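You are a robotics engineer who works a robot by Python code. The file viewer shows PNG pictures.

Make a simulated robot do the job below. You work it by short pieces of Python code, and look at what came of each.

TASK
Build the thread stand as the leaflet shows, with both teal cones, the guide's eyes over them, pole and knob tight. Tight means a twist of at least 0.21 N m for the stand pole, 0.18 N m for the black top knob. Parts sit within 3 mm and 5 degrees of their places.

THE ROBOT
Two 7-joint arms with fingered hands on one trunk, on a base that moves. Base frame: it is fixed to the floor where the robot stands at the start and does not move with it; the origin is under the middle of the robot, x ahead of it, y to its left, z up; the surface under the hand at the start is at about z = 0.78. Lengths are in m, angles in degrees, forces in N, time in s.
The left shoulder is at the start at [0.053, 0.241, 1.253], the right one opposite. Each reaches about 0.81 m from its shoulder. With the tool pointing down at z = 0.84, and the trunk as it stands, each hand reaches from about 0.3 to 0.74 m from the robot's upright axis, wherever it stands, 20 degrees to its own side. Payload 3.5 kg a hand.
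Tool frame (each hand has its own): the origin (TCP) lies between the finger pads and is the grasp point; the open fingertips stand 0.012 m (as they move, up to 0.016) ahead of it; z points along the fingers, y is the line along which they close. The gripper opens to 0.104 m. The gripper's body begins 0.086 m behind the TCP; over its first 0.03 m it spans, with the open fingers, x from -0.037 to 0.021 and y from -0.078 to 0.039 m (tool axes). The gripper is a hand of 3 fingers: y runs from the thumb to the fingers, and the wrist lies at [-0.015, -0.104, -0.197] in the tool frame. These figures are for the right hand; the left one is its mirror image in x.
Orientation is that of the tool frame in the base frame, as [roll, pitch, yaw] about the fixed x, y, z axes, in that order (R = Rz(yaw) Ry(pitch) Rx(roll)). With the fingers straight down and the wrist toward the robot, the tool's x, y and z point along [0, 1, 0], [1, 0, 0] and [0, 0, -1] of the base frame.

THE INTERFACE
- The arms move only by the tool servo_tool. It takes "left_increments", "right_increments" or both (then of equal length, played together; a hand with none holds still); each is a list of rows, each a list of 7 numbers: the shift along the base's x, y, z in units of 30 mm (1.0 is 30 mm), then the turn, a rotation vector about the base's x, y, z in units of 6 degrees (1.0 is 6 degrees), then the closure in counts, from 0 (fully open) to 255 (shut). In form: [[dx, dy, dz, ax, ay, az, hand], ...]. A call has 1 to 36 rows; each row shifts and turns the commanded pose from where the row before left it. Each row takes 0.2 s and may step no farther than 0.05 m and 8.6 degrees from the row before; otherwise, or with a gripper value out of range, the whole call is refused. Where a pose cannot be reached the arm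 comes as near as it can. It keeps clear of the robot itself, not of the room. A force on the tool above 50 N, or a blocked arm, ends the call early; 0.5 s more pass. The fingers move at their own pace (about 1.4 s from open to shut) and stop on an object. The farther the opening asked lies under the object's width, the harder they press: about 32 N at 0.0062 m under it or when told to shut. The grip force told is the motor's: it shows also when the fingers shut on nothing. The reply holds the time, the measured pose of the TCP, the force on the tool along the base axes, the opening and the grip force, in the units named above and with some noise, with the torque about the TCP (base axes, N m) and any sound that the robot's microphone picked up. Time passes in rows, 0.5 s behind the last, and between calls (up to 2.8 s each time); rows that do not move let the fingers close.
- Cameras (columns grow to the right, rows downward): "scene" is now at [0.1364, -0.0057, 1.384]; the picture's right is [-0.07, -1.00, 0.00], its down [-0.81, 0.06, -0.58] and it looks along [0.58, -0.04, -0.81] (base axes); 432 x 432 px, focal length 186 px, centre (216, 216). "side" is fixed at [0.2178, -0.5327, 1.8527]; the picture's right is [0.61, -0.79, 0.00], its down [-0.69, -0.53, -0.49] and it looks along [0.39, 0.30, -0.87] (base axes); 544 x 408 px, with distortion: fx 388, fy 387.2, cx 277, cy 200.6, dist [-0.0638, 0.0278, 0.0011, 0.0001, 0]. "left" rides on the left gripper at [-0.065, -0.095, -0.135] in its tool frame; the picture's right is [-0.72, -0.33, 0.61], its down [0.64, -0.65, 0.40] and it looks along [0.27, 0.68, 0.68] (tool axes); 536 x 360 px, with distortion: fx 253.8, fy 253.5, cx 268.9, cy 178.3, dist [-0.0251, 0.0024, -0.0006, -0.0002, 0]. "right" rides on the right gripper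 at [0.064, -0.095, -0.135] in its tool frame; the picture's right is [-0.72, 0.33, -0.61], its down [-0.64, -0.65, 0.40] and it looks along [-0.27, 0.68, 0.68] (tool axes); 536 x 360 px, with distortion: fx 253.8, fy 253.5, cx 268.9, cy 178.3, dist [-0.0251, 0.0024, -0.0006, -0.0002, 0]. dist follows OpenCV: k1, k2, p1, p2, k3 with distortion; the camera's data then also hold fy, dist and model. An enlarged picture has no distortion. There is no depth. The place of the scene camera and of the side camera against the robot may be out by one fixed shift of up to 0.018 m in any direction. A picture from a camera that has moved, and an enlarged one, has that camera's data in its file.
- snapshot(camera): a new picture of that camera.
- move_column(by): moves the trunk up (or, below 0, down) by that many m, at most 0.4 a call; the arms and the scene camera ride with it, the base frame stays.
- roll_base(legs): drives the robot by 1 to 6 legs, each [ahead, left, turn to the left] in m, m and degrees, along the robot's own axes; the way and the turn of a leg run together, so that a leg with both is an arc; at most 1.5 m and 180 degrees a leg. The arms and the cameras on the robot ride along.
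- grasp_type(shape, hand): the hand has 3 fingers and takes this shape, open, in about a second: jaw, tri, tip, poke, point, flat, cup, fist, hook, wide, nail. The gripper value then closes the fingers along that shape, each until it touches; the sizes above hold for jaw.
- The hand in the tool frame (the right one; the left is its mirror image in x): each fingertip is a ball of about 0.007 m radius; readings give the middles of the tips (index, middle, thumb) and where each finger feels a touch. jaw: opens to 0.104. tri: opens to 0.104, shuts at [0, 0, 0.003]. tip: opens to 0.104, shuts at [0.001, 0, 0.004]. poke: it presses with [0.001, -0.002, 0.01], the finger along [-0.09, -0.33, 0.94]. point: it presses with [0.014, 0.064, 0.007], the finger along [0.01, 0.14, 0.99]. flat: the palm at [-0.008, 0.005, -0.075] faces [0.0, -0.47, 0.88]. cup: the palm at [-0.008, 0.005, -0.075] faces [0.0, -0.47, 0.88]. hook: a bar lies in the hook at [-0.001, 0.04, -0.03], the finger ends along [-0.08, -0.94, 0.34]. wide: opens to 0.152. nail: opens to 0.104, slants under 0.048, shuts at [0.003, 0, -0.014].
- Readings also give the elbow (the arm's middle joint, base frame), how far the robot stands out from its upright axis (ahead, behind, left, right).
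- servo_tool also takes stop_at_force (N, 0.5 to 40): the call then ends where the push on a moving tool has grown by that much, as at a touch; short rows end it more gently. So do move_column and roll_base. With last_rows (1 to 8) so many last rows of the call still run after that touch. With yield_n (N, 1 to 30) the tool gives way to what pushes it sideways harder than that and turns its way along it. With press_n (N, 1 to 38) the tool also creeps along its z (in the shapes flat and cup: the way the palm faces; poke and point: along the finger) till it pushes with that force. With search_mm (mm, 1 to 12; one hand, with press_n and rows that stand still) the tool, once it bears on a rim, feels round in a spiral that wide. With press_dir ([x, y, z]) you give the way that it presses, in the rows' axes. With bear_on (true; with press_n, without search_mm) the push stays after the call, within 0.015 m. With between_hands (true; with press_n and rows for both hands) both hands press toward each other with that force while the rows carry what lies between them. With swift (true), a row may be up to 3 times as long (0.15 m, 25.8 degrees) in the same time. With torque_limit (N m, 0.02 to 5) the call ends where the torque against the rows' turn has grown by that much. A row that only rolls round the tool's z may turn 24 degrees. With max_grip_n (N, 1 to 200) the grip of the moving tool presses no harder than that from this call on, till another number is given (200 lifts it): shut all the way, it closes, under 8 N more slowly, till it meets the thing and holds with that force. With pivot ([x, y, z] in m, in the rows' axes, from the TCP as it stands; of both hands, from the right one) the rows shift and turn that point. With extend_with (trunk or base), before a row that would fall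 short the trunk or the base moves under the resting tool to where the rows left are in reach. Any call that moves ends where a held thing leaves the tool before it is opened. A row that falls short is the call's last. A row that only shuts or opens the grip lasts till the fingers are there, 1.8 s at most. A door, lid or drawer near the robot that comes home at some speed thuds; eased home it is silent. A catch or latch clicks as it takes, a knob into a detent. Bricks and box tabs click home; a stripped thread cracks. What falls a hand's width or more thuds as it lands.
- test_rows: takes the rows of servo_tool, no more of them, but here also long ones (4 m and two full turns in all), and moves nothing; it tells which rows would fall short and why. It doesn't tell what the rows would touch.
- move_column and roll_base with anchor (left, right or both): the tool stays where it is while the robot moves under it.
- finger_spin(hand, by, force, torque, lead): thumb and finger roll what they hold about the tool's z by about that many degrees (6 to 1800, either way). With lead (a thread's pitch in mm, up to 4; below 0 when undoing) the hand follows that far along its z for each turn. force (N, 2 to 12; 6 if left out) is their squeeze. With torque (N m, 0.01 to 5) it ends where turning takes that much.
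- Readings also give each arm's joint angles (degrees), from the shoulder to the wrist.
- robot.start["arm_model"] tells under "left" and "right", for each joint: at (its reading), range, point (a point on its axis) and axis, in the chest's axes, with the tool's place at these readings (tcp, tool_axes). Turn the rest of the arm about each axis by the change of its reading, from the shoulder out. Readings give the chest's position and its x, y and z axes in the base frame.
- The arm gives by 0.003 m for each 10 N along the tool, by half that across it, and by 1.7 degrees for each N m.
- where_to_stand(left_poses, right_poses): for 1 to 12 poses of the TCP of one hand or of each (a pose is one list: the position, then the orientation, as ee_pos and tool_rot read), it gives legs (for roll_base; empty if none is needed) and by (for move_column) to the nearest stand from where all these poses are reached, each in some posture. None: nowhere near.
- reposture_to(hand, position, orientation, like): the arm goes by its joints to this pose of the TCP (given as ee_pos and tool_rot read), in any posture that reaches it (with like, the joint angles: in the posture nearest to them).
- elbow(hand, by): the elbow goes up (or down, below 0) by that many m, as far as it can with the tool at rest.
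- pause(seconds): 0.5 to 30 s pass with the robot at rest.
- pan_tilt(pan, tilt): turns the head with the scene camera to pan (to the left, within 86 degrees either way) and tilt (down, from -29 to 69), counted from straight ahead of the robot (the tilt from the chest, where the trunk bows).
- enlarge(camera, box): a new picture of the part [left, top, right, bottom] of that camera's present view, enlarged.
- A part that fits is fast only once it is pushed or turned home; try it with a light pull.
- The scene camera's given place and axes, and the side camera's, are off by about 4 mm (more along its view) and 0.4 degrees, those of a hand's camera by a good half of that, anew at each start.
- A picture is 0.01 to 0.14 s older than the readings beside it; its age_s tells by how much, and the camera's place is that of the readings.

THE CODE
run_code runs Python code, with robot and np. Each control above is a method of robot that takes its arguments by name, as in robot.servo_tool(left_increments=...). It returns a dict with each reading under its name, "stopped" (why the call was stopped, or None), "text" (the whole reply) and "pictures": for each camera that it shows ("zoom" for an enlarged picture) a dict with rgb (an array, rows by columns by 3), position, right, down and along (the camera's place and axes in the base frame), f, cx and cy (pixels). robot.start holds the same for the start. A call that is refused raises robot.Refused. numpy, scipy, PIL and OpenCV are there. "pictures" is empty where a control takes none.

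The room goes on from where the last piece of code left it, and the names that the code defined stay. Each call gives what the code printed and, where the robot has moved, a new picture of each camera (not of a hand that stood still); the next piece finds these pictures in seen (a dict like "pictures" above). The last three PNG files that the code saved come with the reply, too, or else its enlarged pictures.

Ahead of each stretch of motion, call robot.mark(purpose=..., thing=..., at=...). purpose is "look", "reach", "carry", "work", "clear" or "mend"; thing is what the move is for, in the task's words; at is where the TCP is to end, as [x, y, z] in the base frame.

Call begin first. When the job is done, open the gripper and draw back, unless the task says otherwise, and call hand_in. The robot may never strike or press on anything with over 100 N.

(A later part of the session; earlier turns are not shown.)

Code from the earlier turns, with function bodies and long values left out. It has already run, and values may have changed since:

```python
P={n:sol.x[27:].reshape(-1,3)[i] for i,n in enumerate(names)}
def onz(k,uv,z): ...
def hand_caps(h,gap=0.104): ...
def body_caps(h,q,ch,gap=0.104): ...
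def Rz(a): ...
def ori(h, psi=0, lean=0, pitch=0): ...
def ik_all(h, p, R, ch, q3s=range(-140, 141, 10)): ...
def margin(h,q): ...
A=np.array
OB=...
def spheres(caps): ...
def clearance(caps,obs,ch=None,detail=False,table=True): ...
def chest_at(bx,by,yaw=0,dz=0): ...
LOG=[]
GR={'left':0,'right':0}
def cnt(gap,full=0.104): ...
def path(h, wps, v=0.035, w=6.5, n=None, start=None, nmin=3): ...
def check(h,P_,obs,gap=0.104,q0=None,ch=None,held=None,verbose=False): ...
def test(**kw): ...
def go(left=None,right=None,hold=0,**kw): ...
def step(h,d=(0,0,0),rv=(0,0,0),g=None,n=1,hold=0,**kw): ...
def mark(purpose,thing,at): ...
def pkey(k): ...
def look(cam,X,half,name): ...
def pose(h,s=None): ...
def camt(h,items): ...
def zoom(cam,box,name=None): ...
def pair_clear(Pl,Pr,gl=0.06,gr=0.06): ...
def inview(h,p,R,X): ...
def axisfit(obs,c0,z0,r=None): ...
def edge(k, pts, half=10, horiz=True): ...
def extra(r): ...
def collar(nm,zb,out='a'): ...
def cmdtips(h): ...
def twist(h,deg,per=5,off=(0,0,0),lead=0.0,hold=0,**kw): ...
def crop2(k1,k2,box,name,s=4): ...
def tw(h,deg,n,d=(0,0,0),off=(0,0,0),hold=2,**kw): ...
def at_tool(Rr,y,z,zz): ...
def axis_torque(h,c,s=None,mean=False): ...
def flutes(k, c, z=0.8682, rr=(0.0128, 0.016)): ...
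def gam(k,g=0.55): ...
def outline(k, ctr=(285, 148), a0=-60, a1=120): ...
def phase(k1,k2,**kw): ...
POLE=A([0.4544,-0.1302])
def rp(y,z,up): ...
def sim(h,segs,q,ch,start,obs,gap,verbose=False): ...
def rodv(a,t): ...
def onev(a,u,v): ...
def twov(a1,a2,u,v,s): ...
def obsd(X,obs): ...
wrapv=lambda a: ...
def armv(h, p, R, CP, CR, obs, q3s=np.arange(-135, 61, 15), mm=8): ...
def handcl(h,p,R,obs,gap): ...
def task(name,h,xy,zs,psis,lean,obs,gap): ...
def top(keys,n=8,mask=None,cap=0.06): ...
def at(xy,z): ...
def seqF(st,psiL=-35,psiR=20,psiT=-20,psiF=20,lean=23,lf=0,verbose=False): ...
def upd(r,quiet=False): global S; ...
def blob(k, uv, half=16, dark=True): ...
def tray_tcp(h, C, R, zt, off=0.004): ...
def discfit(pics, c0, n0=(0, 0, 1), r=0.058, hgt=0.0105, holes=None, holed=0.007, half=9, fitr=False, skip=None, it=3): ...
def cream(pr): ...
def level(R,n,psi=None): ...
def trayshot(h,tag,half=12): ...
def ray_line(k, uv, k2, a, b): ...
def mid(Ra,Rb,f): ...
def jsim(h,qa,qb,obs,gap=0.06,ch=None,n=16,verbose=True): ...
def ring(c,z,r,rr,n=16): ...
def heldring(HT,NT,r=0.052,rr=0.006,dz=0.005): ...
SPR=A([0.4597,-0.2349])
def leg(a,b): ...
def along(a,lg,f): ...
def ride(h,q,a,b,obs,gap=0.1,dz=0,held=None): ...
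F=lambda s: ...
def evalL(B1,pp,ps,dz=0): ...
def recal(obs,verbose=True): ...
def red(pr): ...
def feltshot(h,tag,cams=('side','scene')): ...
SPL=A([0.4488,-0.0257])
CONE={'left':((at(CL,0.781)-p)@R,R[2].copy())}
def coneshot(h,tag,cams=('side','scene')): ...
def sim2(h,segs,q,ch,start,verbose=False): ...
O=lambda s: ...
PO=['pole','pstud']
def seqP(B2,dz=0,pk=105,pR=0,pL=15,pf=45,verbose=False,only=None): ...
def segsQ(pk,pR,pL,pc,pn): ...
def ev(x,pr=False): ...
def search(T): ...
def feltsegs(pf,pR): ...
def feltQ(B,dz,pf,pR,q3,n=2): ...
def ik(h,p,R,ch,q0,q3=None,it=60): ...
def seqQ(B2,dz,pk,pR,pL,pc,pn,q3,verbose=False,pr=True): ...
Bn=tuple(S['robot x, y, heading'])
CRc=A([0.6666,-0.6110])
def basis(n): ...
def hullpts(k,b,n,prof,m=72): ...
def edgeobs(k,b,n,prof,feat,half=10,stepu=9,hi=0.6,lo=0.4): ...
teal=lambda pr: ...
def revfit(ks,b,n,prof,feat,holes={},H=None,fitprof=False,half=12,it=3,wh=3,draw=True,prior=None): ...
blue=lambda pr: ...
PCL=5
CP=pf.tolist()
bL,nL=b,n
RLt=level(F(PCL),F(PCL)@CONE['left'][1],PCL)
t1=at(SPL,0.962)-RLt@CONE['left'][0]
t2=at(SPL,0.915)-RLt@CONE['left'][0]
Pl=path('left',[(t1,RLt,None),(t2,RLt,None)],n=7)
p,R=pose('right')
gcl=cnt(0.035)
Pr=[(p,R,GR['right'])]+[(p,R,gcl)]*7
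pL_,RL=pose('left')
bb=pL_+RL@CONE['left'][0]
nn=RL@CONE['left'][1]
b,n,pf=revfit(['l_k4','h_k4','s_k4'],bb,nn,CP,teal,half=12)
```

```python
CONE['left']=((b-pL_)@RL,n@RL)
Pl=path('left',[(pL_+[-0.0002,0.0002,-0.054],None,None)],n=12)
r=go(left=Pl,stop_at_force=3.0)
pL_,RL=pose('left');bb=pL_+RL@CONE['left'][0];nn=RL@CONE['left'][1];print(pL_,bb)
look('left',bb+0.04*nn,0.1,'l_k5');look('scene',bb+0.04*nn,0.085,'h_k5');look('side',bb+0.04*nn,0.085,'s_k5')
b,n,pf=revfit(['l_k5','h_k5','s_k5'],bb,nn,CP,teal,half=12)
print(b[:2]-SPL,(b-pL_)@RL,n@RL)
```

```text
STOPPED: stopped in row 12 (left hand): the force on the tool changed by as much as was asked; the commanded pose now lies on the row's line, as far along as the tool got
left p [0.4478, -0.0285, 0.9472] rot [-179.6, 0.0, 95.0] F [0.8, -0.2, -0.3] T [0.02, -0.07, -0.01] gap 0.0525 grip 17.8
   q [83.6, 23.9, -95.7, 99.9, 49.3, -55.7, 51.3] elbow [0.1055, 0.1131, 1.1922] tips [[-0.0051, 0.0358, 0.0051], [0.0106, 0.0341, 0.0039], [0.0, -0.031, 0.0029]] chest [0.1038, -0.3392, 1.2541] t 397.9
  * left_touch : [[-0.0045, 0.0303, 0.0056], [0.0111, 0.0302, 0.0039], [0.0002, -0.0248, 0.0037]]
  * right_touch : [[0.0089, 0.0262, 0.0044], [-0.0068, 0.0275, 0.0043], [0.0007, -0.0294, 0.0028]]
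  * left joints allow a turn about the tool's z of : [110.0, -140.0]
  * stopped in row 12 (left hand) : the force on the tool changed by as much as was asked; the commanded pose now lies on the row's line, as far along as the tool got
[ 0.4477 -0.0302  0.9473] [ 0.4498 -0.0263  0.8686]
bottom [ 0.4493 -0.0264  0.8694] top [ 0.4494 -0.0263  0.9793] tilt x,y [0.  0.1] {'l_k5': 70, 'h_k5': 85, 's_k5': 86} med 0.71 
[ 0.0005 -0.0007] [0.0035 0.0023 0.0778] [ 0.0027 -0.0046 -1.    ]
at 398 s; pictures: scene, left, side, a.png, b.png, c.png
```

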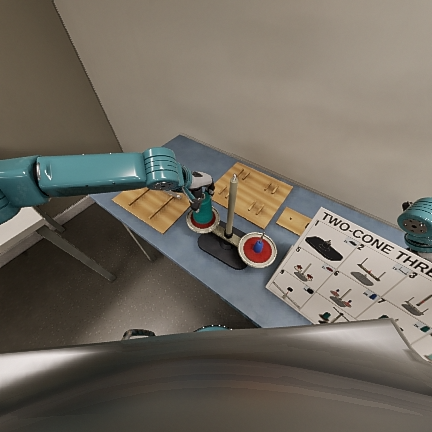

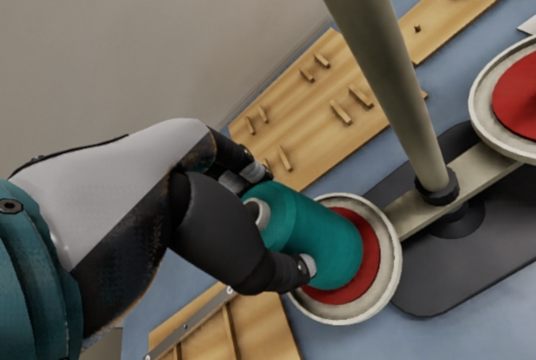

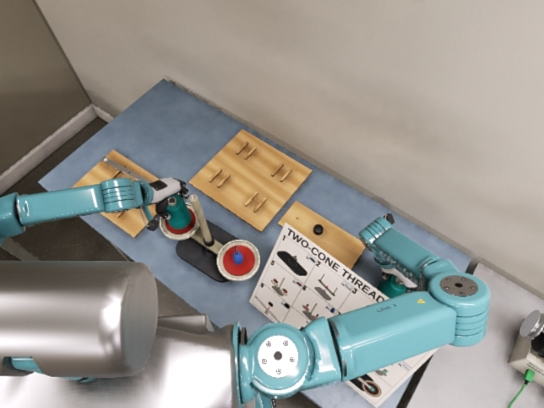

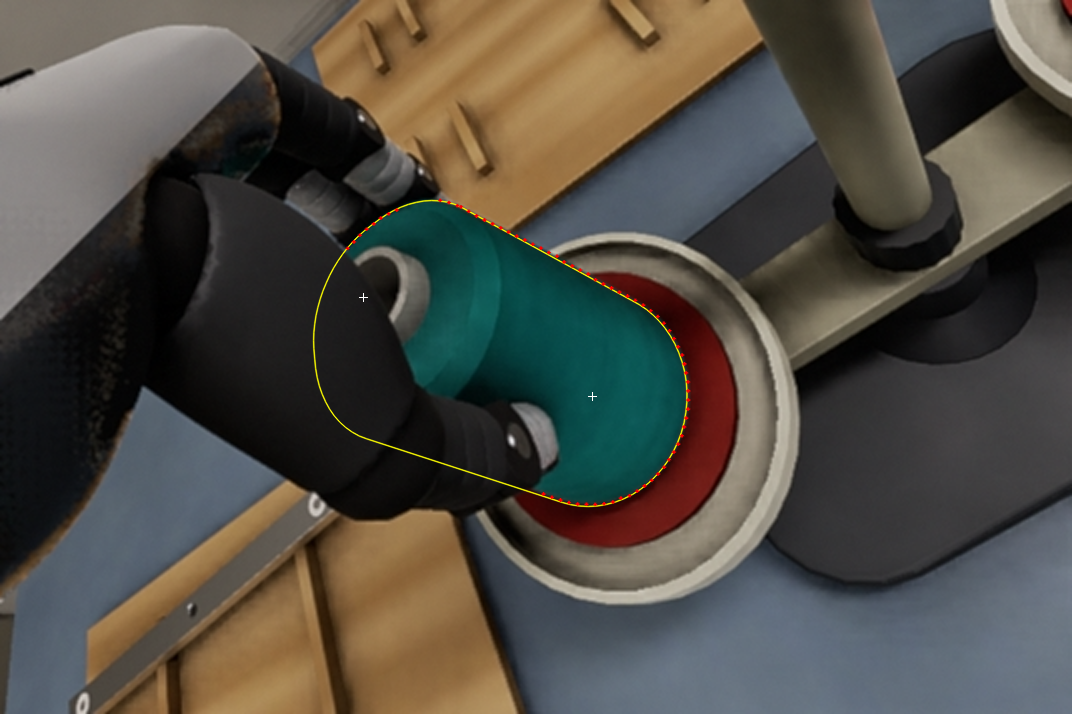

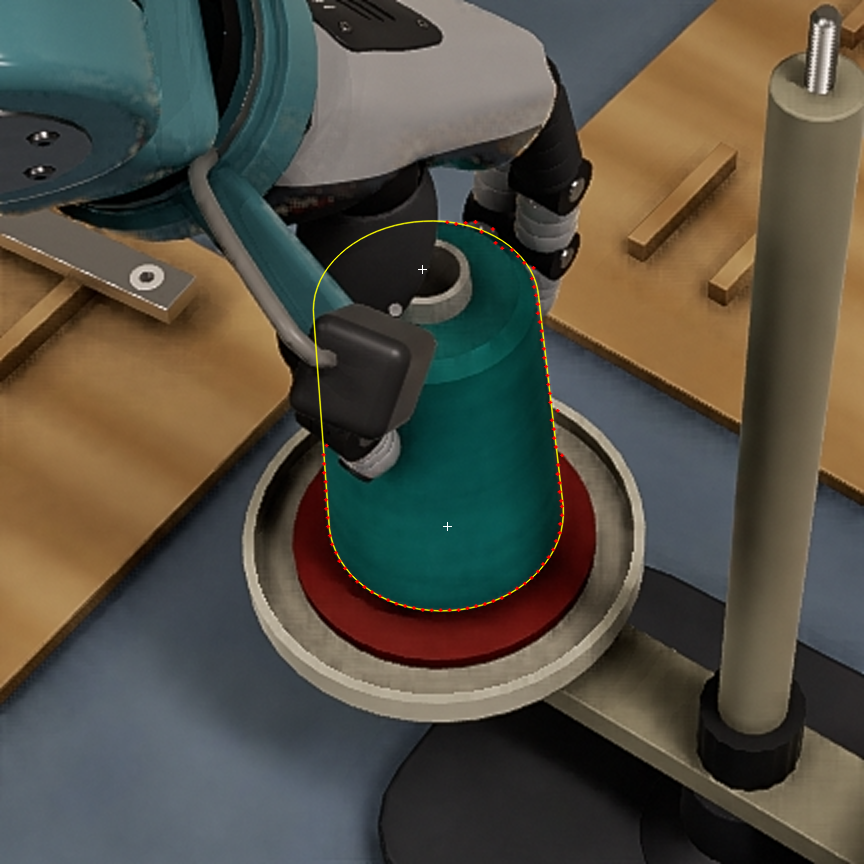

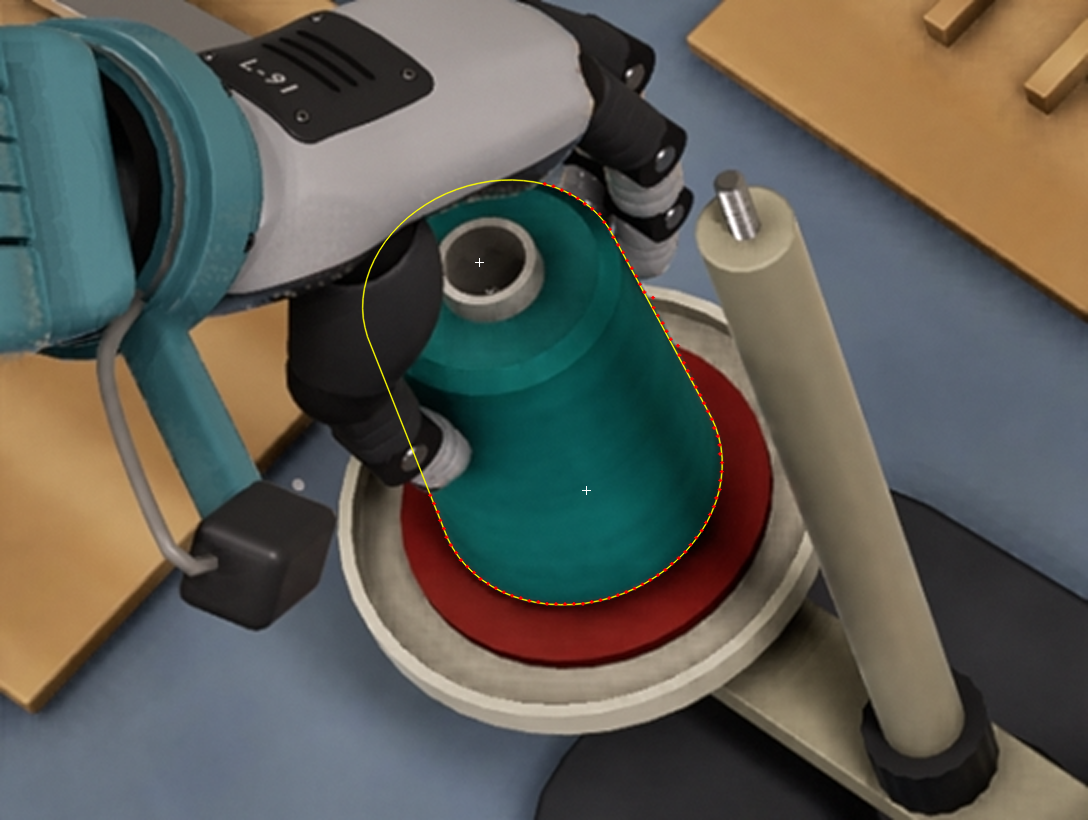

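```python
for L in LOG:
    if 'right_ee_pos' in L and 30<L['t']<205:
        print(L['t'],L['right_ee_pos'],L['right_tool_rot'],L['right_shape'],L['right_finger_gap'],L['right_grasp_force'],L['right_ft_torque'][2],L.get('fingers rolled'),L.get('strokes'),(L.get('stopped') or '')[:90], L['chest position'][2])
```

```text
32.2 [0.4519, -0.1323, 1.0921] [177.8, 0.5, 118.0] tip 0.0106 20.1 -0.03 None None stopped in row 13 (right hand): the force on the tool changed by as much as was asked; the 1.2546
33.5 [0.4524, -0.1321, 1.0917] [179.8, 0.1, 117.9] tip 0.0107 19.9 -0.01 None None  1.2547
34.0 [0.4543, -0.1322, 1.0893] [179.9, 0.1, 117.8] tip 0.0107 19.7 -0.03 None None  1.2547
84.7 [0.4531, -0.1335, 1.0885] [-179.8, 0.2, 20.1] tip 0.0197 0.0 0.01 720.0 7  1.2509
85.4 [0.452, -0.1347, 1.0908] [-179.8, 0.2, 20.0] tip 0.0246 0.2 -0.04 None None  1.2571
160.8 [0.4352, -0.1342, 1.0909] [179.6, -0.1, -38.9] tip 0.0001 9.0 0.02 928.0 18 the grip shut on nothing 1.2553
161.5 [0.4314, -0.1353, 1.0903] [179.5, 0.3, -38.9] tip 0.0001 19.3 0.0 None None stopped in row 1 (right hand): the held thing left the tool; the commanded pose is now the 1.2559
167.6 [0.4576, -0.1306, 1.1405] [-179.5, -0.2, 135.3] tip 0.039 0.1 -0.05 None None  1.2542
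169.4 [0.4542, -0.1355, 1.0896] [179.7, -0.1, 134.7] tip 0.0326 0.1 0.01 None None  1.2542
170.0 [0.4522, -0.1322, 1.0891] [179.7, -0.2, 134.7] tip 0.0275 0.1 0.01 None None  1.2542
171.4 [0.4525, -0.1318, 1.0889] [179.7, -0.2, 134.7] tip 0.0113 30.3 -0.02 None None  1.2542
175.5 [0.4583, -0.1298, 1.0881] [179.1, -0.2, 83.0] tip 0.0078 30.0 -0.09 None None stopped in row 11 (right hand): the held thing left the tool; the commanded pose is now th 1.2542
180.5 [0.4705, -0.1237, 1.1448] [179.5, -0.1, 83.2] tip 0.0001 8.1 -0.01 None None  1.2551
181.4 [0.4707, -0.1237, 1.1447] [179.5, -0.1, 83.2] tri 0.0956 0.1 -0.04 None None  1.2551
185.3 [0.451, -0.1296, 1.0816] [179.6, -0.2, 140.1] tri 0.0335 0.1 0.01 None None  1.2558
186.0 [0.4507, -0.1341, 1.0826] [179.6, -0.2, 140.1] tri 0.0308 3.7 0.04 None None  1.2558
187.5 [0.4504, -0.1341, 1.0823] [179.6, -0.2, 140.2] tri 0.0121 16.5 0.03 None None  1.2558
188.8 [0.451, -0.1338, 1.0824] [179.5, -0.3, 128.3] tri 0.0096 23.7 0.05 None None  1.2558
190.3 [0.4506, -0.1316, 1.0816] [179.6, -0.1, 112.0] tri 0.0086 24.5 0.12 None None  1.255
192.1 [0.4508, -0.1314, 1.082] [179.6, -0.1, 111.9] tri 0.0583 0.0 0.0 None None  1.255
194.4 [0.4519, -0.1334, 1.0755] [179.7, -47.9, 112.5] tri 0.0583 0.1 0.02 None None  1.255
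197.3 [0.4503, -0.1323, 1.0751] [179.8, -47.9, 112.4] tri 0.0583 0.1 -0.03 None None  1.2544
199.5 [0.4521, -0.1345, 1.0496] [-169.5, -88.0, 101.6] tri 0.0391 0.1 0.01 None None  1.2541
200.2 [0.4538, -0.1342, 1.0504] [-167.7, -88.0, 100.0] tri 0.0291 0.0 -0.01 None None  1.2541
202.5 [0.4547, -0.1321, 1.0473] [-162.4, -87.8, 94.7] tri 0.0092 31.7 0.0 None None  1.2544
203.8 [0.4535, -0.1313, 1.0477] [-162.6, -87.6, 83.0] tri 0.0095 31.8 0.2 None None  1.2547
204.9 [0.4536, -0.1293, 1.0491] [-171.6, -88.1, 83.0] tri 0.0097 32.3 0.14 None None  1.2536
at 398 s; pictures: none, as the robot has not moved
```

```python
HEAD=3.1
uL=A([-np.sin(np.radians(HEAD)),np.cos(np.radians(HEAD))])
def handsph(h,p,R,gap): return spheres([(n,R@a+p,R@b+p,r) for n,a,b,r in hand_caps(h,gap)])
def hh(pl,Rl,pr,Rr,gr=0.045):
    X1,r1,n1=handsph('left',pl,Rl,0.017);X2,r2,n2=handsph('right',pr,Rr,gr)
    D=np.linalg.norm(X1[:,None]-X2[None],axis=2)-r1[:,None]-r2[None];i,j=np.unravel_index(D.argmin(),D.shape);return round(D.min()*1000),n1[i],n2[j]
for d,lean in((0.08,0),(0.09,0),(0.09,12),(0.09,-12),(0.10,0)):
    pl=at(POLE+d*uL,1.1045);Rl=ori('left',HEAD,lean)
    print(d,lean,(Rl@A([0.015,-0.104,-0.197])).round(3),[(s,hh(pl,Rl,at(POLE,1.12),O(s))[0]) for s in range(0,220,15)])
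for uv in((430,303),(604,386),(247,450),(416,560)):
    X=onz('h_c3',uv,0.799);print(X.round(4),((X-P['gC'])[:2]@A([-np.sin(np.radians(8)),np.cos(np.radians(8))])).round(4))
```

```text
0.08 0 [-0.105  0.009  0.197] [(0, -45), (15, -21), (30, -31), (45, -16), (60, 9), (75, 10), (90, 8), (105, 6), (120, 6), (135, 7), (150, 14), (165, 21), (180, 27), (195, 27), (210, 25)]
0.09 0 [-0.105  0.009  0.197] [(0, -37), (15, -27), (30, -29), (45, -8), (60, 19), (75, 20), (90, 16), (105, 16), (120, 14), (135, 16), (150, 24), (165, 31), (180, 37), (195, 37), (210, 34)]
0.09 12 [-0.107  0.05   0.19 ] [(0, -37), (15, -40), (30, -10), (45, 20), (60, 29), (75, 30), (90, 27), (105, 28), (120, 26), (135, 28), (150, 36), (165, 46), (180, 54), (195, 55), (210, 45)]
0.09 -12 [-0.102 -0.032  0.196] [(0, -55), (15, -36), (30, -14), (45, -16), (60, 0), (75, 6), (90, 4), (105, 3), (120, 3), (135, 4), (150, 7), (165, 12), (180, 16), (195, 17), (210, 16)]
0.1 0 [-0.105  0.009  0.197] [(0, -29), (15, -34), (30, -24), (45, 1), (60, 29), (75, 29), (90, 25), (105, 25), (120, 24), (135, 26), (150, 34), (165, 41), (180, 47), (195, 46), (210, 40)]
[0.4725 0.2992 0.799 ] 0.0394
[0.4872 0.183  0.799 ] -0.0778
[0.3493 0.293  0.799 ] 0.0503
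[0.3558 0.1747 0.799 ] -0.0677
at 398 s; pictures: none, as the robot has not moved
```

```python
GD=0.092
u8=A([-np.sin(np.radians(8)),np.cos(np.radians(8))])
pG=at(P['gC'][:2]+GD*u8,0.8065);pH=at(POLE+GD*uL,1.1045)
def okq(h,p,R,ch,q3s,mm=6):
    return [q for q in ik_all(h,A(p),R,ch,q3s) if margin(h,q)>=mm and q[3]>=22 and q[5]<0 and q[1]<115]
res=[]
for yaw in(-20,-10,0,10,20,30):
  for bx in(-0.05,0.0,0.05,0.1):
    for by in(-0.2,-0.1,0.0,0.1):
      for dz in(0,0.08,0.16):
        ch=chest_at(bx,by,yaw,dz)
        a=okq('left',pG,F(8),ch,[-100,-80,-60]);b_=okq('left',pH,F(HEAD),ch,[-100,-80,-60])
        if not a or not b_: continue
        ok=[s for s in range(60,221,10) if okq('right',at(POLE,1.12),O(s),ch,[-90,-70,-50,-30])]
        if ok: res.append((len(ok),yaw,bx,by,dz,ok[0],ok[-1],round(max(q[3] for q in a)),round(max(q[3] for q in b_))))
res.sort(reverse=True)
for r_ in res[:50]: print(r_)
print(len(res))
```

```text
(16, 20, 0.1, -0.2, 0.08, 60, 210, 45, 128)
(16, 20, 0.1, -0.2, 0, 60, 210, 73, 131)
(15, 30, 0.05, -0.2, 0, 60, 200, 38, 110)
(15, 20, 0.1, -0.1, 0.16, 70, 210, 28, 112)
(15, 20, 0.05, 0.0, 0.16, 60, 200, 26, 86)
(15, 20, 0.05, -0.1, 0.08, 60, 200, 55, 108)
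(15, 10, 0.1, 0.0, 0.16, 60, 200, 66, 105)
(15, 10, 0.1, -0.1, 0.16, 60, 200, 50, 120)
(15, 10, 0.1, -0.1, 0.08, 60, 200, 80, 127)
(15, 10, 0.1, -0.2, 0.08, 60, 200, 60, 137)
(14, 30, 0.1, -0.2, 0, 90, 220, 59, 122)
(14, 20, 0.1, 0.0, 0.16, 80, 210, 53, 98)
(14, 20, 0.05, -0.2, 0, 60, 190, 59, 119)
(14, 20, 0.0, -0.1, 0.08, 60, 190, 27, 95)
(14, 10, 0.1, -0.1, 0, 70, 200, 100, 130)
(14, 10, 0.05, 0.0, 0.16, 60, 190, 50, 95)
(14, 10, 0.05, -0.1, 0.16, 60, 190, 26, 109)
(14, 10, 0.05, -0.1, 0.08, 60, 190, 69, 117)
(14, 0, 0.1, 0.0, 0.16, 60, 190, 75, 112)
(14, 0, 0.1, 0.0, 0.08, 60, 190, 99, 119)
(14, 0, 0.1, -0.1, 0.16, 60, 190, 62, 127)
(14, 0, 0.1, -0.1, 0.08, 60, 190, 88, 135)
(14, 0, 0.1, -0.1, 0, 60, 190, 106, 138)
(13, 30, 0.05, -0.1, 0.08, 90, 210, 30, 99)
(13, 30, 0.0, -0.1, 0, 60, 180, 46, 89)
(13, 20, 0.1, -0.1, 0.08, 90, 210, 70, 119)
(13, 20, 0.05, 0.0, 0.08, 70, 190, 69, 93)
(13, 20, 0.05, -0.1, 0, 70, 190, 80, 111)
(13, 20, 0.0, 0.0, 0.08, 60, 180, 51, 80)
(13, 20, 0.0, -0.1, 0, 60, 180, 65, 99)
(13, 20, 0.0, -0.2, 0, 60, 180, 38, 107)
(13, 10, 0.1, 0.0, 0.08, 80, 200, 92, 111)
(13, 10, 0.05, 0.0, 0.08, 60, 180, 81, 102)
(13, 10, 0.05, -0.1, 0, 60, 180, 90, 120)
(13, 10, 0.05, -0.2, 0.08, 60, 180, 44, 126)
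(13, 10, 0.05, -0.2, 0, 60, 180, 72, 129)
(13, 0, 0.1, 0.1, 0.16, 60, 180, 79, 90)
(13, 0, 0.1, 0.0, 0, 60, 180, 118, 121)
(13, 0, 0.1, -0.2, 0.16, 60, 180, 31, 137)
(13, 0, 0.05, 0.0, 0.16, 60, 180, 64, 103)
(13, 0, 0.05, -0.1, 0.16, 60, 180, 48, 118)
(13, 0, 0.05, -0.1, 0.08, 60, 180, 78, 126)
(13, -10, 0.1, 0.0, 0.16, 60, 180, 82, 119)
(13, -10, 0.1, -0.1, 0.16, 60, 180, 69, 135)
(12, 30, 0.1, -0.1, 0.08, 110, 220, 55, 112)
(12, 30, 0.05, -0.1, 0, 90, 200, 66, 102)
(12, 20, 0.1, -0.1, 0, 100, 210, 91, 122)
(12, 20, 0.05, 0.0, 0, 70, 180, 91, 96)
(12, 20, 0.0, 0.0, 0, 60, 170, 78, 83)
(12, 10, 0.1, 0.0, 0, 80, 190, 111, 113)
155
at 398 s; pictures: none, as the robot has not moved
```

```python
OB['cL']=(at(SPL,0.89),at(SPL,0.95),0.033);OB['cR']=(at(SPR,0.89),at(SPR,0.95),0.033)
OB['guide']=(at(POLE-0.115*uL,1.101),at(POLE+0.115*uL,1.101),0.009)
def strokesim(B,dz=0,hi=200,lo=62,q3s=(-110,-90,-70)):
    ch=chest_at(*B,dz);ql=okq('left',pH,F(HEAD),ch,[-90]);qg=okq('left',pG,F(8),ch,[-90])
    print(B,dz,'Lhold',ql[0].round(0) if ql else None,'Lpick',qg[0].round(0) if qg else None)
    if not ql: return
    X1,r1,n1=spheres(body_caps('left',ql[0],ch,0.017))
    for q3 in q3s:
        qs=okq('right',at(POLE,1.12),O(90),ch,[q3],mm=1)
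        if not qs: continue
        out=[]
        for seq in(range(90,hi+1,10),range(90,lo-3,-10)):
            q=qs[0]
            for s in seq:
                q,ok=ik('right',at(POLE,1.12),O(s),ch,q);caps=body_caps('right',q,ch,0.045)
                cl=clearance(caps,['cL','cR'],ch);X2,r2,n2=spheres(caps);D=(np.linalg.norm(X1[:,None]-X2[None],axis=2)-r1[:,None]-r2[None]).min()
                out.append((s,ok,round(margin('right',q)),cl[0],cl[1],round(D,3),q.round(0)))
        out.sort(key=lambda t:t[0])
        print('  q3',q3,'fail',[o[0] for o in out if not o[1]],'margins',[o[2] for o in out],'cl',min((o[3],o[4]) for o in out),'LR',min(o[5] for o in out));print('      ',out[0][6],out[len(out)//2][6],out[-1][6])
for B in((0.1,-0.2,20),(0.06,-0.2,20),(0.07,-0.22,25),(0.06,-0.16,20)):
    strokesim(B)
```

```text
(0.1, -0.2, 20) 0 Lhold [107.  27. -90. 131.  64. -86.  89.] Lpick [ 63.  57. -90.  73.  69. -23.  16.]
  q3 -110 fail [] margins [7, 9, 12, 16, 16, 20, 24, 28, 33, 32, 30, 29, 28, 23, 17, 11] cl (0.057, 'self') LR 0.016
       [ 135.   36. -115.  137.   76.  -49.   69.] [111.  38. -97. 111. 128. -60. -45.] [ 104.   16.  -90.   86.  134. -104. -104.]
  q3 -90 fail [] margins [7, 9, 12, 16, 16, 20, 24, 28, 33, 37, 35, 29, 23, 17, 11, 6] cl (0.057, 'self') LR 0.016
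       [114.  41. -94. 137.  73. -66.  63.] [100.  38. -84. 111. 120. -68. -40.] [  98.   15.  -81.   86.  129. -109.  -99.]
  q3 -70 fail [] margins [7, 9, 12, 16, 16, 20, 24, 28, 33, 32, 26, 21, 15, 9, 4, 1] cl (0.057, 'self') LR 0.016
       [ 95.  39. -74. 137.  70. -81.  58.] [ 87.  36. -67. 111. 111. -78. -34.] [  92.   14.  -73.   86.  124. -114.  -95.]
(0.06, -0.2, 20) 0 Lhold [105.  25. -90. 122.  63. -83.  82.] Lpick [ 65.  49. -90.  62.  78. -24.   7.]
  q3 -110 fail [] margins [14, 16, 20, 23, 23, 28, 32, 37, 34, 31, 29, 28, 23, 17, 12, 6] cl (0.094, 'self') LR 0.016
       [ 134.   38. -119.  130.   79.  -45.   59.] [110.  37. -97. 102. 130. -65. -53.] [ 104.   14.  -92.   76.  133. -109. -111.]
  q3 -90 fail [] margins [14, 16, 20, 23, 23, 28, 32, 37, 42, 37, 30, 24, 18, 12, 6, 1] cl (0.094, 'self') LR 0.016
       [113.  43. -95. 130.  75. -63.  54.] [ 99.  38. -83. 102. 122. -72. -47.] [  98.   14.  -82.   76.  126. -114. -107.]
  q3 -70 fail [] margins [14, 16, 20, 23, 23, 28, 32, 37, 33, 28, 22, 16, 11, 5, 1, 1] cl (0.094, 'self') LR 0.016
       [ 94.  42. -74. 130.  71. -77.  49.] [ 87.  35. -67. 102. 112. -82. -42.] [  98.   14.  -81.   76.  126. -114. -107.]
(0.07, -0.22, 25) 0 Lhold [105.  24. -90. 120.  64. -80.  78.] Lpick [ 67.  41. -90.  51.  91. -26. -10.]
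  q3 -110 fail [] margins [10, 13, 15, 19, 19, 23, 27, 32, 36, 32, 30, 29, 27, 21, 15, 10] cl (0.085, 'self') LR 0.016
       [ 133.   41. -115.  134.   76.  -51.   65.] [111.  42. -98. 107. 128. -62. -47.] [ 104.   19.  -91.   81.  134. -105. -106.]
  q3 -90 fail [] margins [10, 13, 15, 19, 19, 23, 27, 32, 37, 40, 34, 28, 21, 15, 10, 4] cl (0.085, 'self') LR 0.016
       [113.  45. -94. 134.  73. -67.  61.] [100.  42. -84. 107. 120. -69. -41.] [  98.   18.  -81.   81.  128. -111. -102.]
  q3 -70 fail [] margins [10, 13, 15, 19, 19, 23, 27, 32, 36, 31, 25, 20, 14, 8, 3, 1] cl (0.085, 'self') LR 0.016
       [ 94.  43. -74. 134.  70. -80.  56.] [ 87.  39. -67. 107. 111. -79. -37.] [  94.   18.  -75.   81.  124. -114.  -99.]
(0.06, -0.16, 20) 0 Lhold [106.  17. -90. 119.  63. -85.  87.] Lpick [ 64.  50. -90.  72.  60. -26.  27.]
  q3 -110 fail [] margins [9, 12, 15, 19, 19, 23, 27, 32, 32, 30, 28, 27, 24, 18, 13, 8] cl (0.082, 'self') LR 0.016
       [ 134.   48. -117.  135.   80.  -48.   53.] [112.  45. -99. 107. 132. -66. -55.] [ 106.   22.  -93.   85.  134. -107. -111.]
  q3 -90 fail [] margins [9, 12, 15, 19, 19, 23, 27, 32, 37, 36, 30, 24, 18, 13, 7, 2] cl (0.082, 'self') LR 0.016
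       [113.  52. -94. 135.  77. -63.  50.] [100.  45. -84. 107. 124. -73. -49.] [  98.   22.  -82.   85.  128. -113. -106.]
  q3 -70 fail [] margins [9, 12, 15, 19, 19, 23, 27, 32, 34, 28, 22, 17, 11, 5, 1, 1] cl (0.082, 'self') LR 0.016
       [ 94.  50. -74. 135.  74. -75.  47.] [ 88.  43. -68. 107. 116. -81. -44.] [  97.   22.  -80.   85.  127. -114. -105.]
at 398 s; pictures: none, as the robot has not moved
```

```python
B3=(0.07,-0.2,22);ch3=chest_at(*B3,0);KNB=A([0.6978,-0.3410])
for s in range(-100,181,20):
    o=[]
    for q3 in(-130,-110,-90):
        qs=okq('right',at(KNB,0.80),O(s),ch3,[q3],mm=3)
        if qs:
            cl=clearance(body_caps('right',qs[0],ch3,0.05),PO+['cR'],ch3,table=False);o.append((q3,cl,round(margin('right',qs[0]))))
    print(s,o)
lg=leg(Bn,B3);print(lg)
# where does a pose at B3 lie before the drive?
def back(p,a,b):
    v=Rz(-b[2])@(A(p)-[b[0],b[1],0]);return Rz(a[2])@v+[a[0],a[1],0]
print(back(at(pG[:2],0.95),Bn,B3),8+Bn[2]-B3[2])
```

```text
-100 []
-80 [(-130, (0.012, 'leafB', 'fore'), 17), (-110, (-0.001, 'leafB', 'fore'), 32), (-90, (-0.02, 'leafB', 'fore'), 25)]
-60 [(-130, (0.001, 'leafB', 'fore'), 17), (-110, (-0.01, 'leafB', 'fore'), 37), (-90, (-0.029, 'leafB', 'fore'), 30)]
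-40 [(-130, (-0.014, 'leafB', 'fore'), 17), (-110, (-0.023, 'leafB', 'fore'), 37), (-90, (-0.037, 'leafB', 'fore'), 39)]
-20 [(-130, (-0.023, 'leafB', 'fore'), 17), (-110, (-0.032, 'leafB', 'fore'), 37), (-90, (-0.046, 'leafB', 'fore'), 51)]
0 [(-130, (-0.025, 'leafB', 'fore'), 17), (-110, (-0.034, 'leafB', 'fore'), 37), (-90, (-0.042, 'leafB', 'fore'), 57)]
20 [(-130, (-0.019, 'leafB', 'fore'), 17), (-110, (-0.028, 'leafB', 'fore'), 37), (-90, (-0.039, 'leafB', 'fore'), 57)]
40 [(-130, (-0.021, 'leafB', 'cam'), 17), (-110, (-0.021, 'leafB', 'cam'), 37), (-90, (-0.03, 'leafB', 'fore'), 57)]
60 [(-110, (-0.007, 'leafB', 'cam'), 28), (-90, (-0.018, 'leafB', 'fore'), 48)]
80 [(-110, (0.01, 'leafB', 'fore'), 12), (-90, (-0.007, 'leafB', 'fore'), 31)]
100 []
120 []
140 []
160 []
180 []
[0.07686615681692728, 0.14201336406164036, -19.700000000000003]
[0.2734 0.2959 0.95  ] 27.700000000000003
at 398 s; pictures: none, as the robot has not moved
```

```python
mark('clear','teal cone (left)',(0.2734,0.2959,0.97))
r=step('left',g=cnt(0.082,0.152),n=1)
look('left',at(SPL,0.91),0.1,'l_k6');look('scene',at(SPL,0.91),0.085,'h_k6');look('side',at(SPL,0.91),0.085,'s_k6')
b,n,pf=revfit(['l_k6','h_k6','s_k6'],at(SPL,0.868),A([0,0,1.]),CP,teal,half=12,draw=False)
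p,R=pose('right');look('right',at(CRc,0.84),0.085,'r_k6');look('side',at(CRc,0.84),0.07,'s_k7')
b,n,pf=revfit(['r_k6','s_k7'],at(CRc,0.782),A([0,0,1.]),CP,teal,half=14,prior=lambda b,n:[n[0]*1e2,n[1]*1e2,(b[2]-0.782)*3e3])
CONE['right']=((b-p)@R,n@R);print(CONE['right'])
tr=at(SPR,0.966+0.014)-O(5)@CONE['right'][0];print(tr)
hc2=[([0,0,0],[0,0,0.047],0.033)]
wr=[(p+[0,0,0.04],None,None),(at(CRc+[0.006,0.03],0.97),O(-84),None),(at((0.675,-0.38),1.03),O(-52),None),(at((0.615,-0.245),1.07),O(-15),None),(at((0.52,-0.225),1.075),O(0),None),(tr+[0.004,0,0.006],O(5),None),(tr,O(5),None)]
Pr=path('right',wr,v=0.03,w=7);N=len(Pr)-1
pL_,RL=pose('left')
Pl=path('left',[(pL_+[0,0,0.06],None,None),(at((0.40,0.05),1.035),F(10),None),(A([0.2734,0.2959,0.97]),F(27.7),cnt(0.04,0.152))],n=N)
q=check('right',Pr[2:],['pole','pstud'],gap=0.055,held=hc2);q=check('left',Pl[3:],['pole','pstud','cL'],gap=0.08);pair_clear(Pl,Pr);test(left=Pl,right=Pr)
print([x[0].round(3).tolist() for x in Pl[:8]])
```

```text
left p [0.4477, -0.0285, 0.9472] rot [-179.6, 0.0, 95.0] F [0.1, 0.0, 0.3] T [0.02, 0.03, 0.01] gap 0.0813 grip 0.0
   q [83.6, 23.9, -95.7, 99.9, 49.4, -55.7, 51.3] elbow [0.1055, 0.1131, 1.1922] tips [[-0.0058, 0.0489, 0.0045], [0.0103, 0.0479, 0.0039], [0.0005, -0.0488, 0.0026]] chest [0.1039, -0.3391, 1.2541] t 399.5
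  * left_mean force : [0.11, 0.03, -0.01]
  * right_mean force : [-0.04, 0.0, 0.02]
  * right_touch : [[0.008, 0.0263, 0.0044], [-0.0065, 0.027, 0.0041], [0.0008, -0.0286, 0.0032]]
  * left joints allow a turn about the tool's z of : [110.0, -140.0]
bottom [ 0.4495 -0.026   0.8687] top [ 0.4484 -0.0263  0.9785] tilt x,y [-0.6 -0.2] {'l_k6': 67, 'h_k6': 77, 's_k6': 96} med 0.7 
bottom [ 0.6674 -0.6112  0.7833] top [ 0.6671 -0.6092  0.8931] tilt x,y [-0.2  1.1] {'r_k6': 70, 's_k7': 23} med 0.62 
(array([ 0.0005, -0.0007,  0.0769]), array([-0.0026, -0.0207, -0.9998]))
[ 0.4605 -0.2353  1.0569]
rows 22 min clearance ((0.052, 'leafB', 'held'), 16, True) ik fails [] end q [ 112.   32. -105.  139.   71. -105.  141.] elbow [ 0.566 -0.435  1.321]
rows 21 min clearance ((0.03, 'cL', 'mid2'), 0, True) ik fails [] end q [ 85.  60. -92.  84.  77. -43.  15.] elbow [-0.078  0.153  1.222]
between arms (0.313, 'upper', 'wrist') at row 23
every row is in reach
[[0.448, -0.03, 0.947], [0.448, -0.03, 0.955], [0.448, -0.03, 0.974], [0.448, -0.03, 0.995], [0.448, -0.03, 1.008], [0.443, -0.023, 1.017], [0.433, -0.007, 1.025], [0.421, 0.014, 1.031]]
at 400 s; pictures: scene, left, side, a.png, b.png
```

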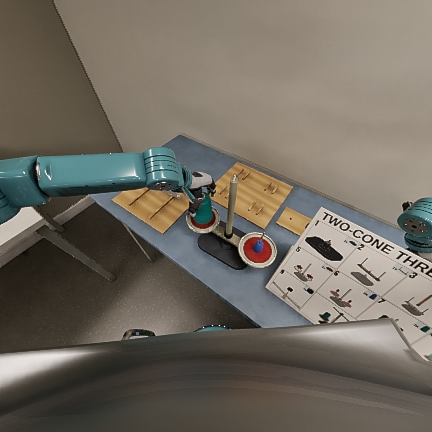

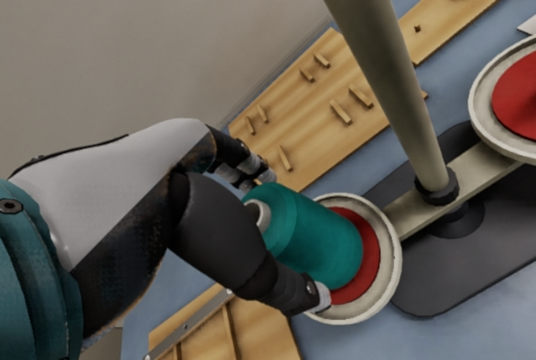

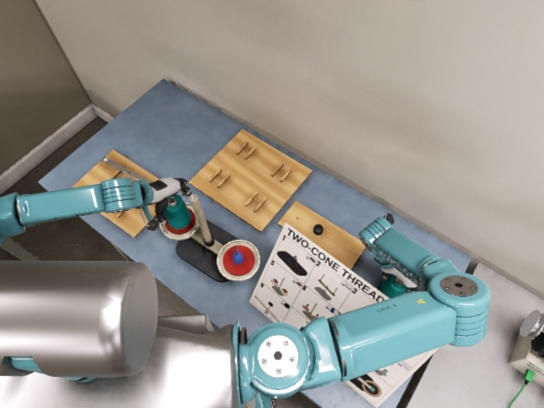

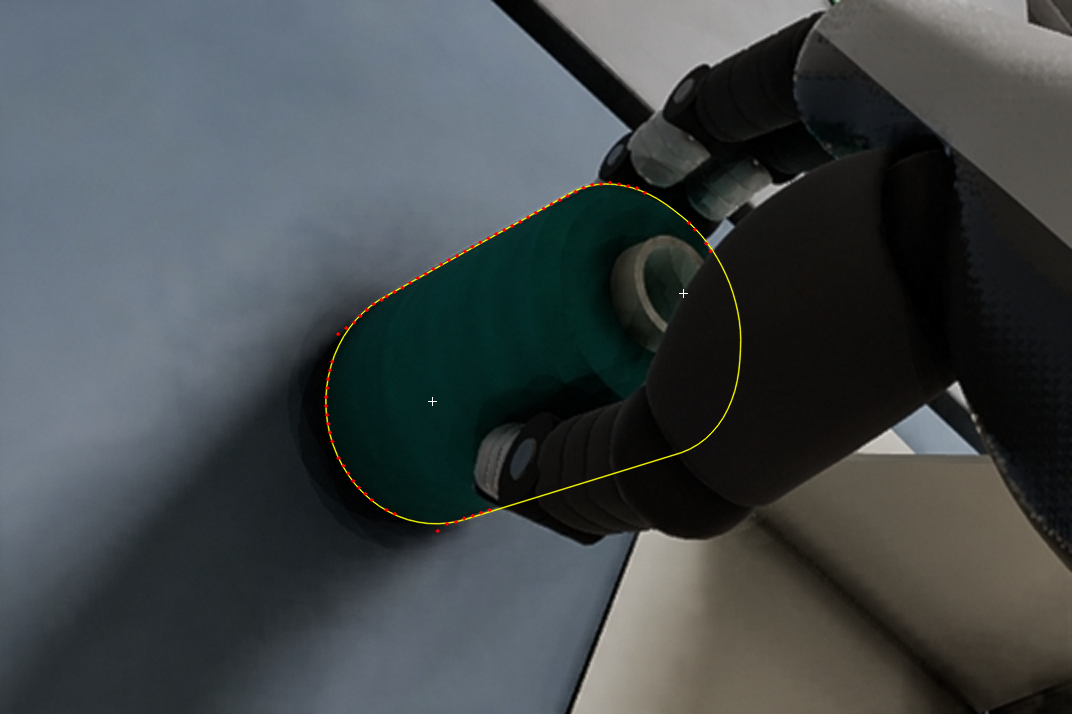

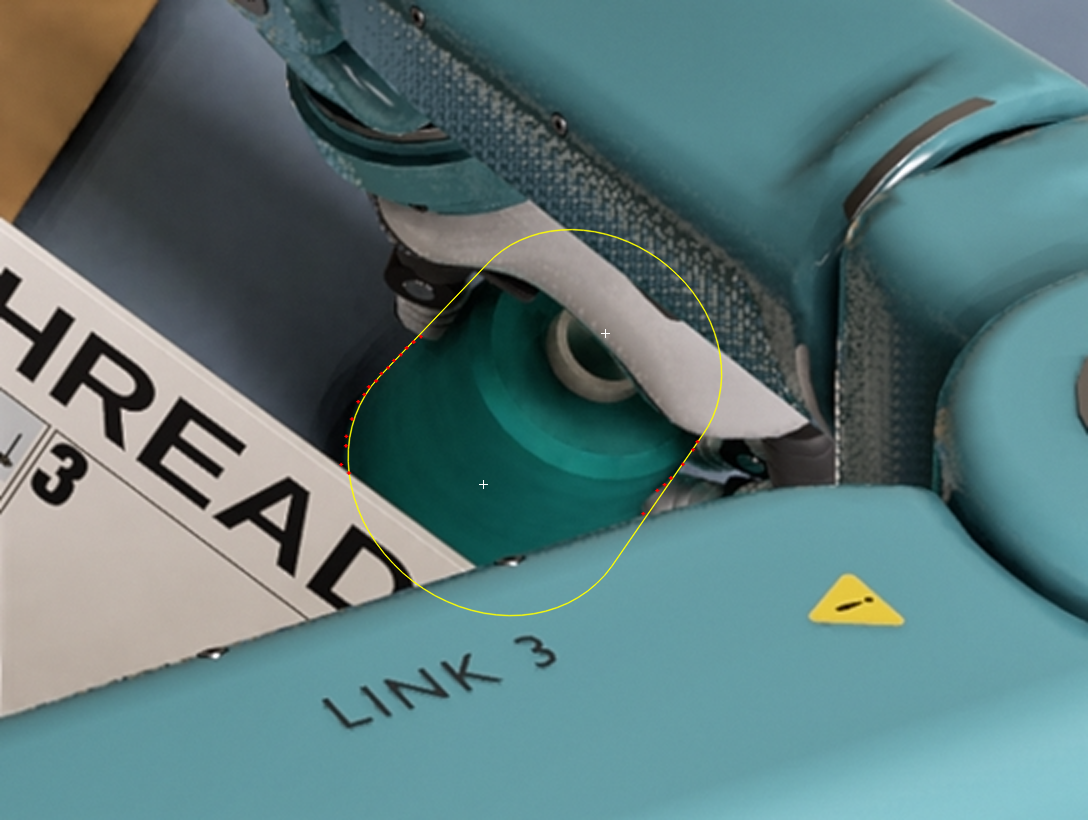

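```python
mark('carry','teal cone (right)',at(SPR,0.944))
r=go(left=Pl,right=Pr)
p,R=pose('right');bb=p+R@CONE['right'][0];nn=R@CONE['right'][1];print(p,bb)
look('right',bb+0.04*nn,0.1,'r_k8');look('scene',bb+0.02*nn,0.085,'h_k8');look('side',bb+0.03*nn,0.085,'s_k8')
b,n,pf=revfit(['r_k8','h_k8','s_k8'],bb,nn,CP,teal,half=14)
print(b[:2]-SPR,(b-p)@R,n@R)
```

```text
left p [0.2726, 0.296, 0.9691] rot [179.8, 0.0, 117.7] F [0.1, 0.4, 0.3] T [0.03, 0.03, -0.02] gap 0.0403 grip 0.1
   q [84.9, 60.7, -90.8, 85.1, 76.4, -43.4, 15.4] elbow [-0.0805, 0.1511, 1.2191] tips [[-0.0059, 0.0274, 0.004], [0.0109, 0.0277, 0.0037], [0.0008, -0.0272, 0.0027]] chest [0.1044, -0.3365, 1.2519] t 404.8
right p [0.4618, -0.2343, 1.0577] rot [180.0, -0.3, 94.8] F [-0.3, 0.4, -1.8] T [-0.01, -0.02, 0.0] gap 0.0468 grip 17.5
   q [116.3, 31.6, -109.0, 139.2, 73.2, -100.8, 142.1] elbow [0.561, -0.4319, 1.3396] tips [[0.009, 0.0298, 0.0043], [-0.0092, 0.0297, 0.0043], [-0.001, -0.0339, 0.0032]] chest [0.1044, -0.3365, 1.2519] t 404.8
  * right_touch : [[0.0084, 0.0262, 0.0039], [-0.0071, 0.0267, 0.004], [0.0002, -0.0296, 0.0037]]
  * left joints allow a turn about the tool's z of : [60.0, -130.0]
  * right joints allow a turn about the tool's z of : [40.0, -10.0]
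[ 0.4611 -0.2337  1.0569] [ 0.4602 -0.233   0.9801]
bottom [ 0.4602 -0.2325  0.9786] top [ 0.4604 -0.2347  1.0884] tilt x,y [ 0.1 -1.2] {'r_k8': 69, 'h_k8': 111, 's_k8': 61} med 0.59 
[0.0005 0.0024] [ 0.001  -0.0007  0.0783] [-0.0163 -0.0005 -0.9999]
at 405 s; pictures: scene, right, left, side, a.png, b.png, c.png
```

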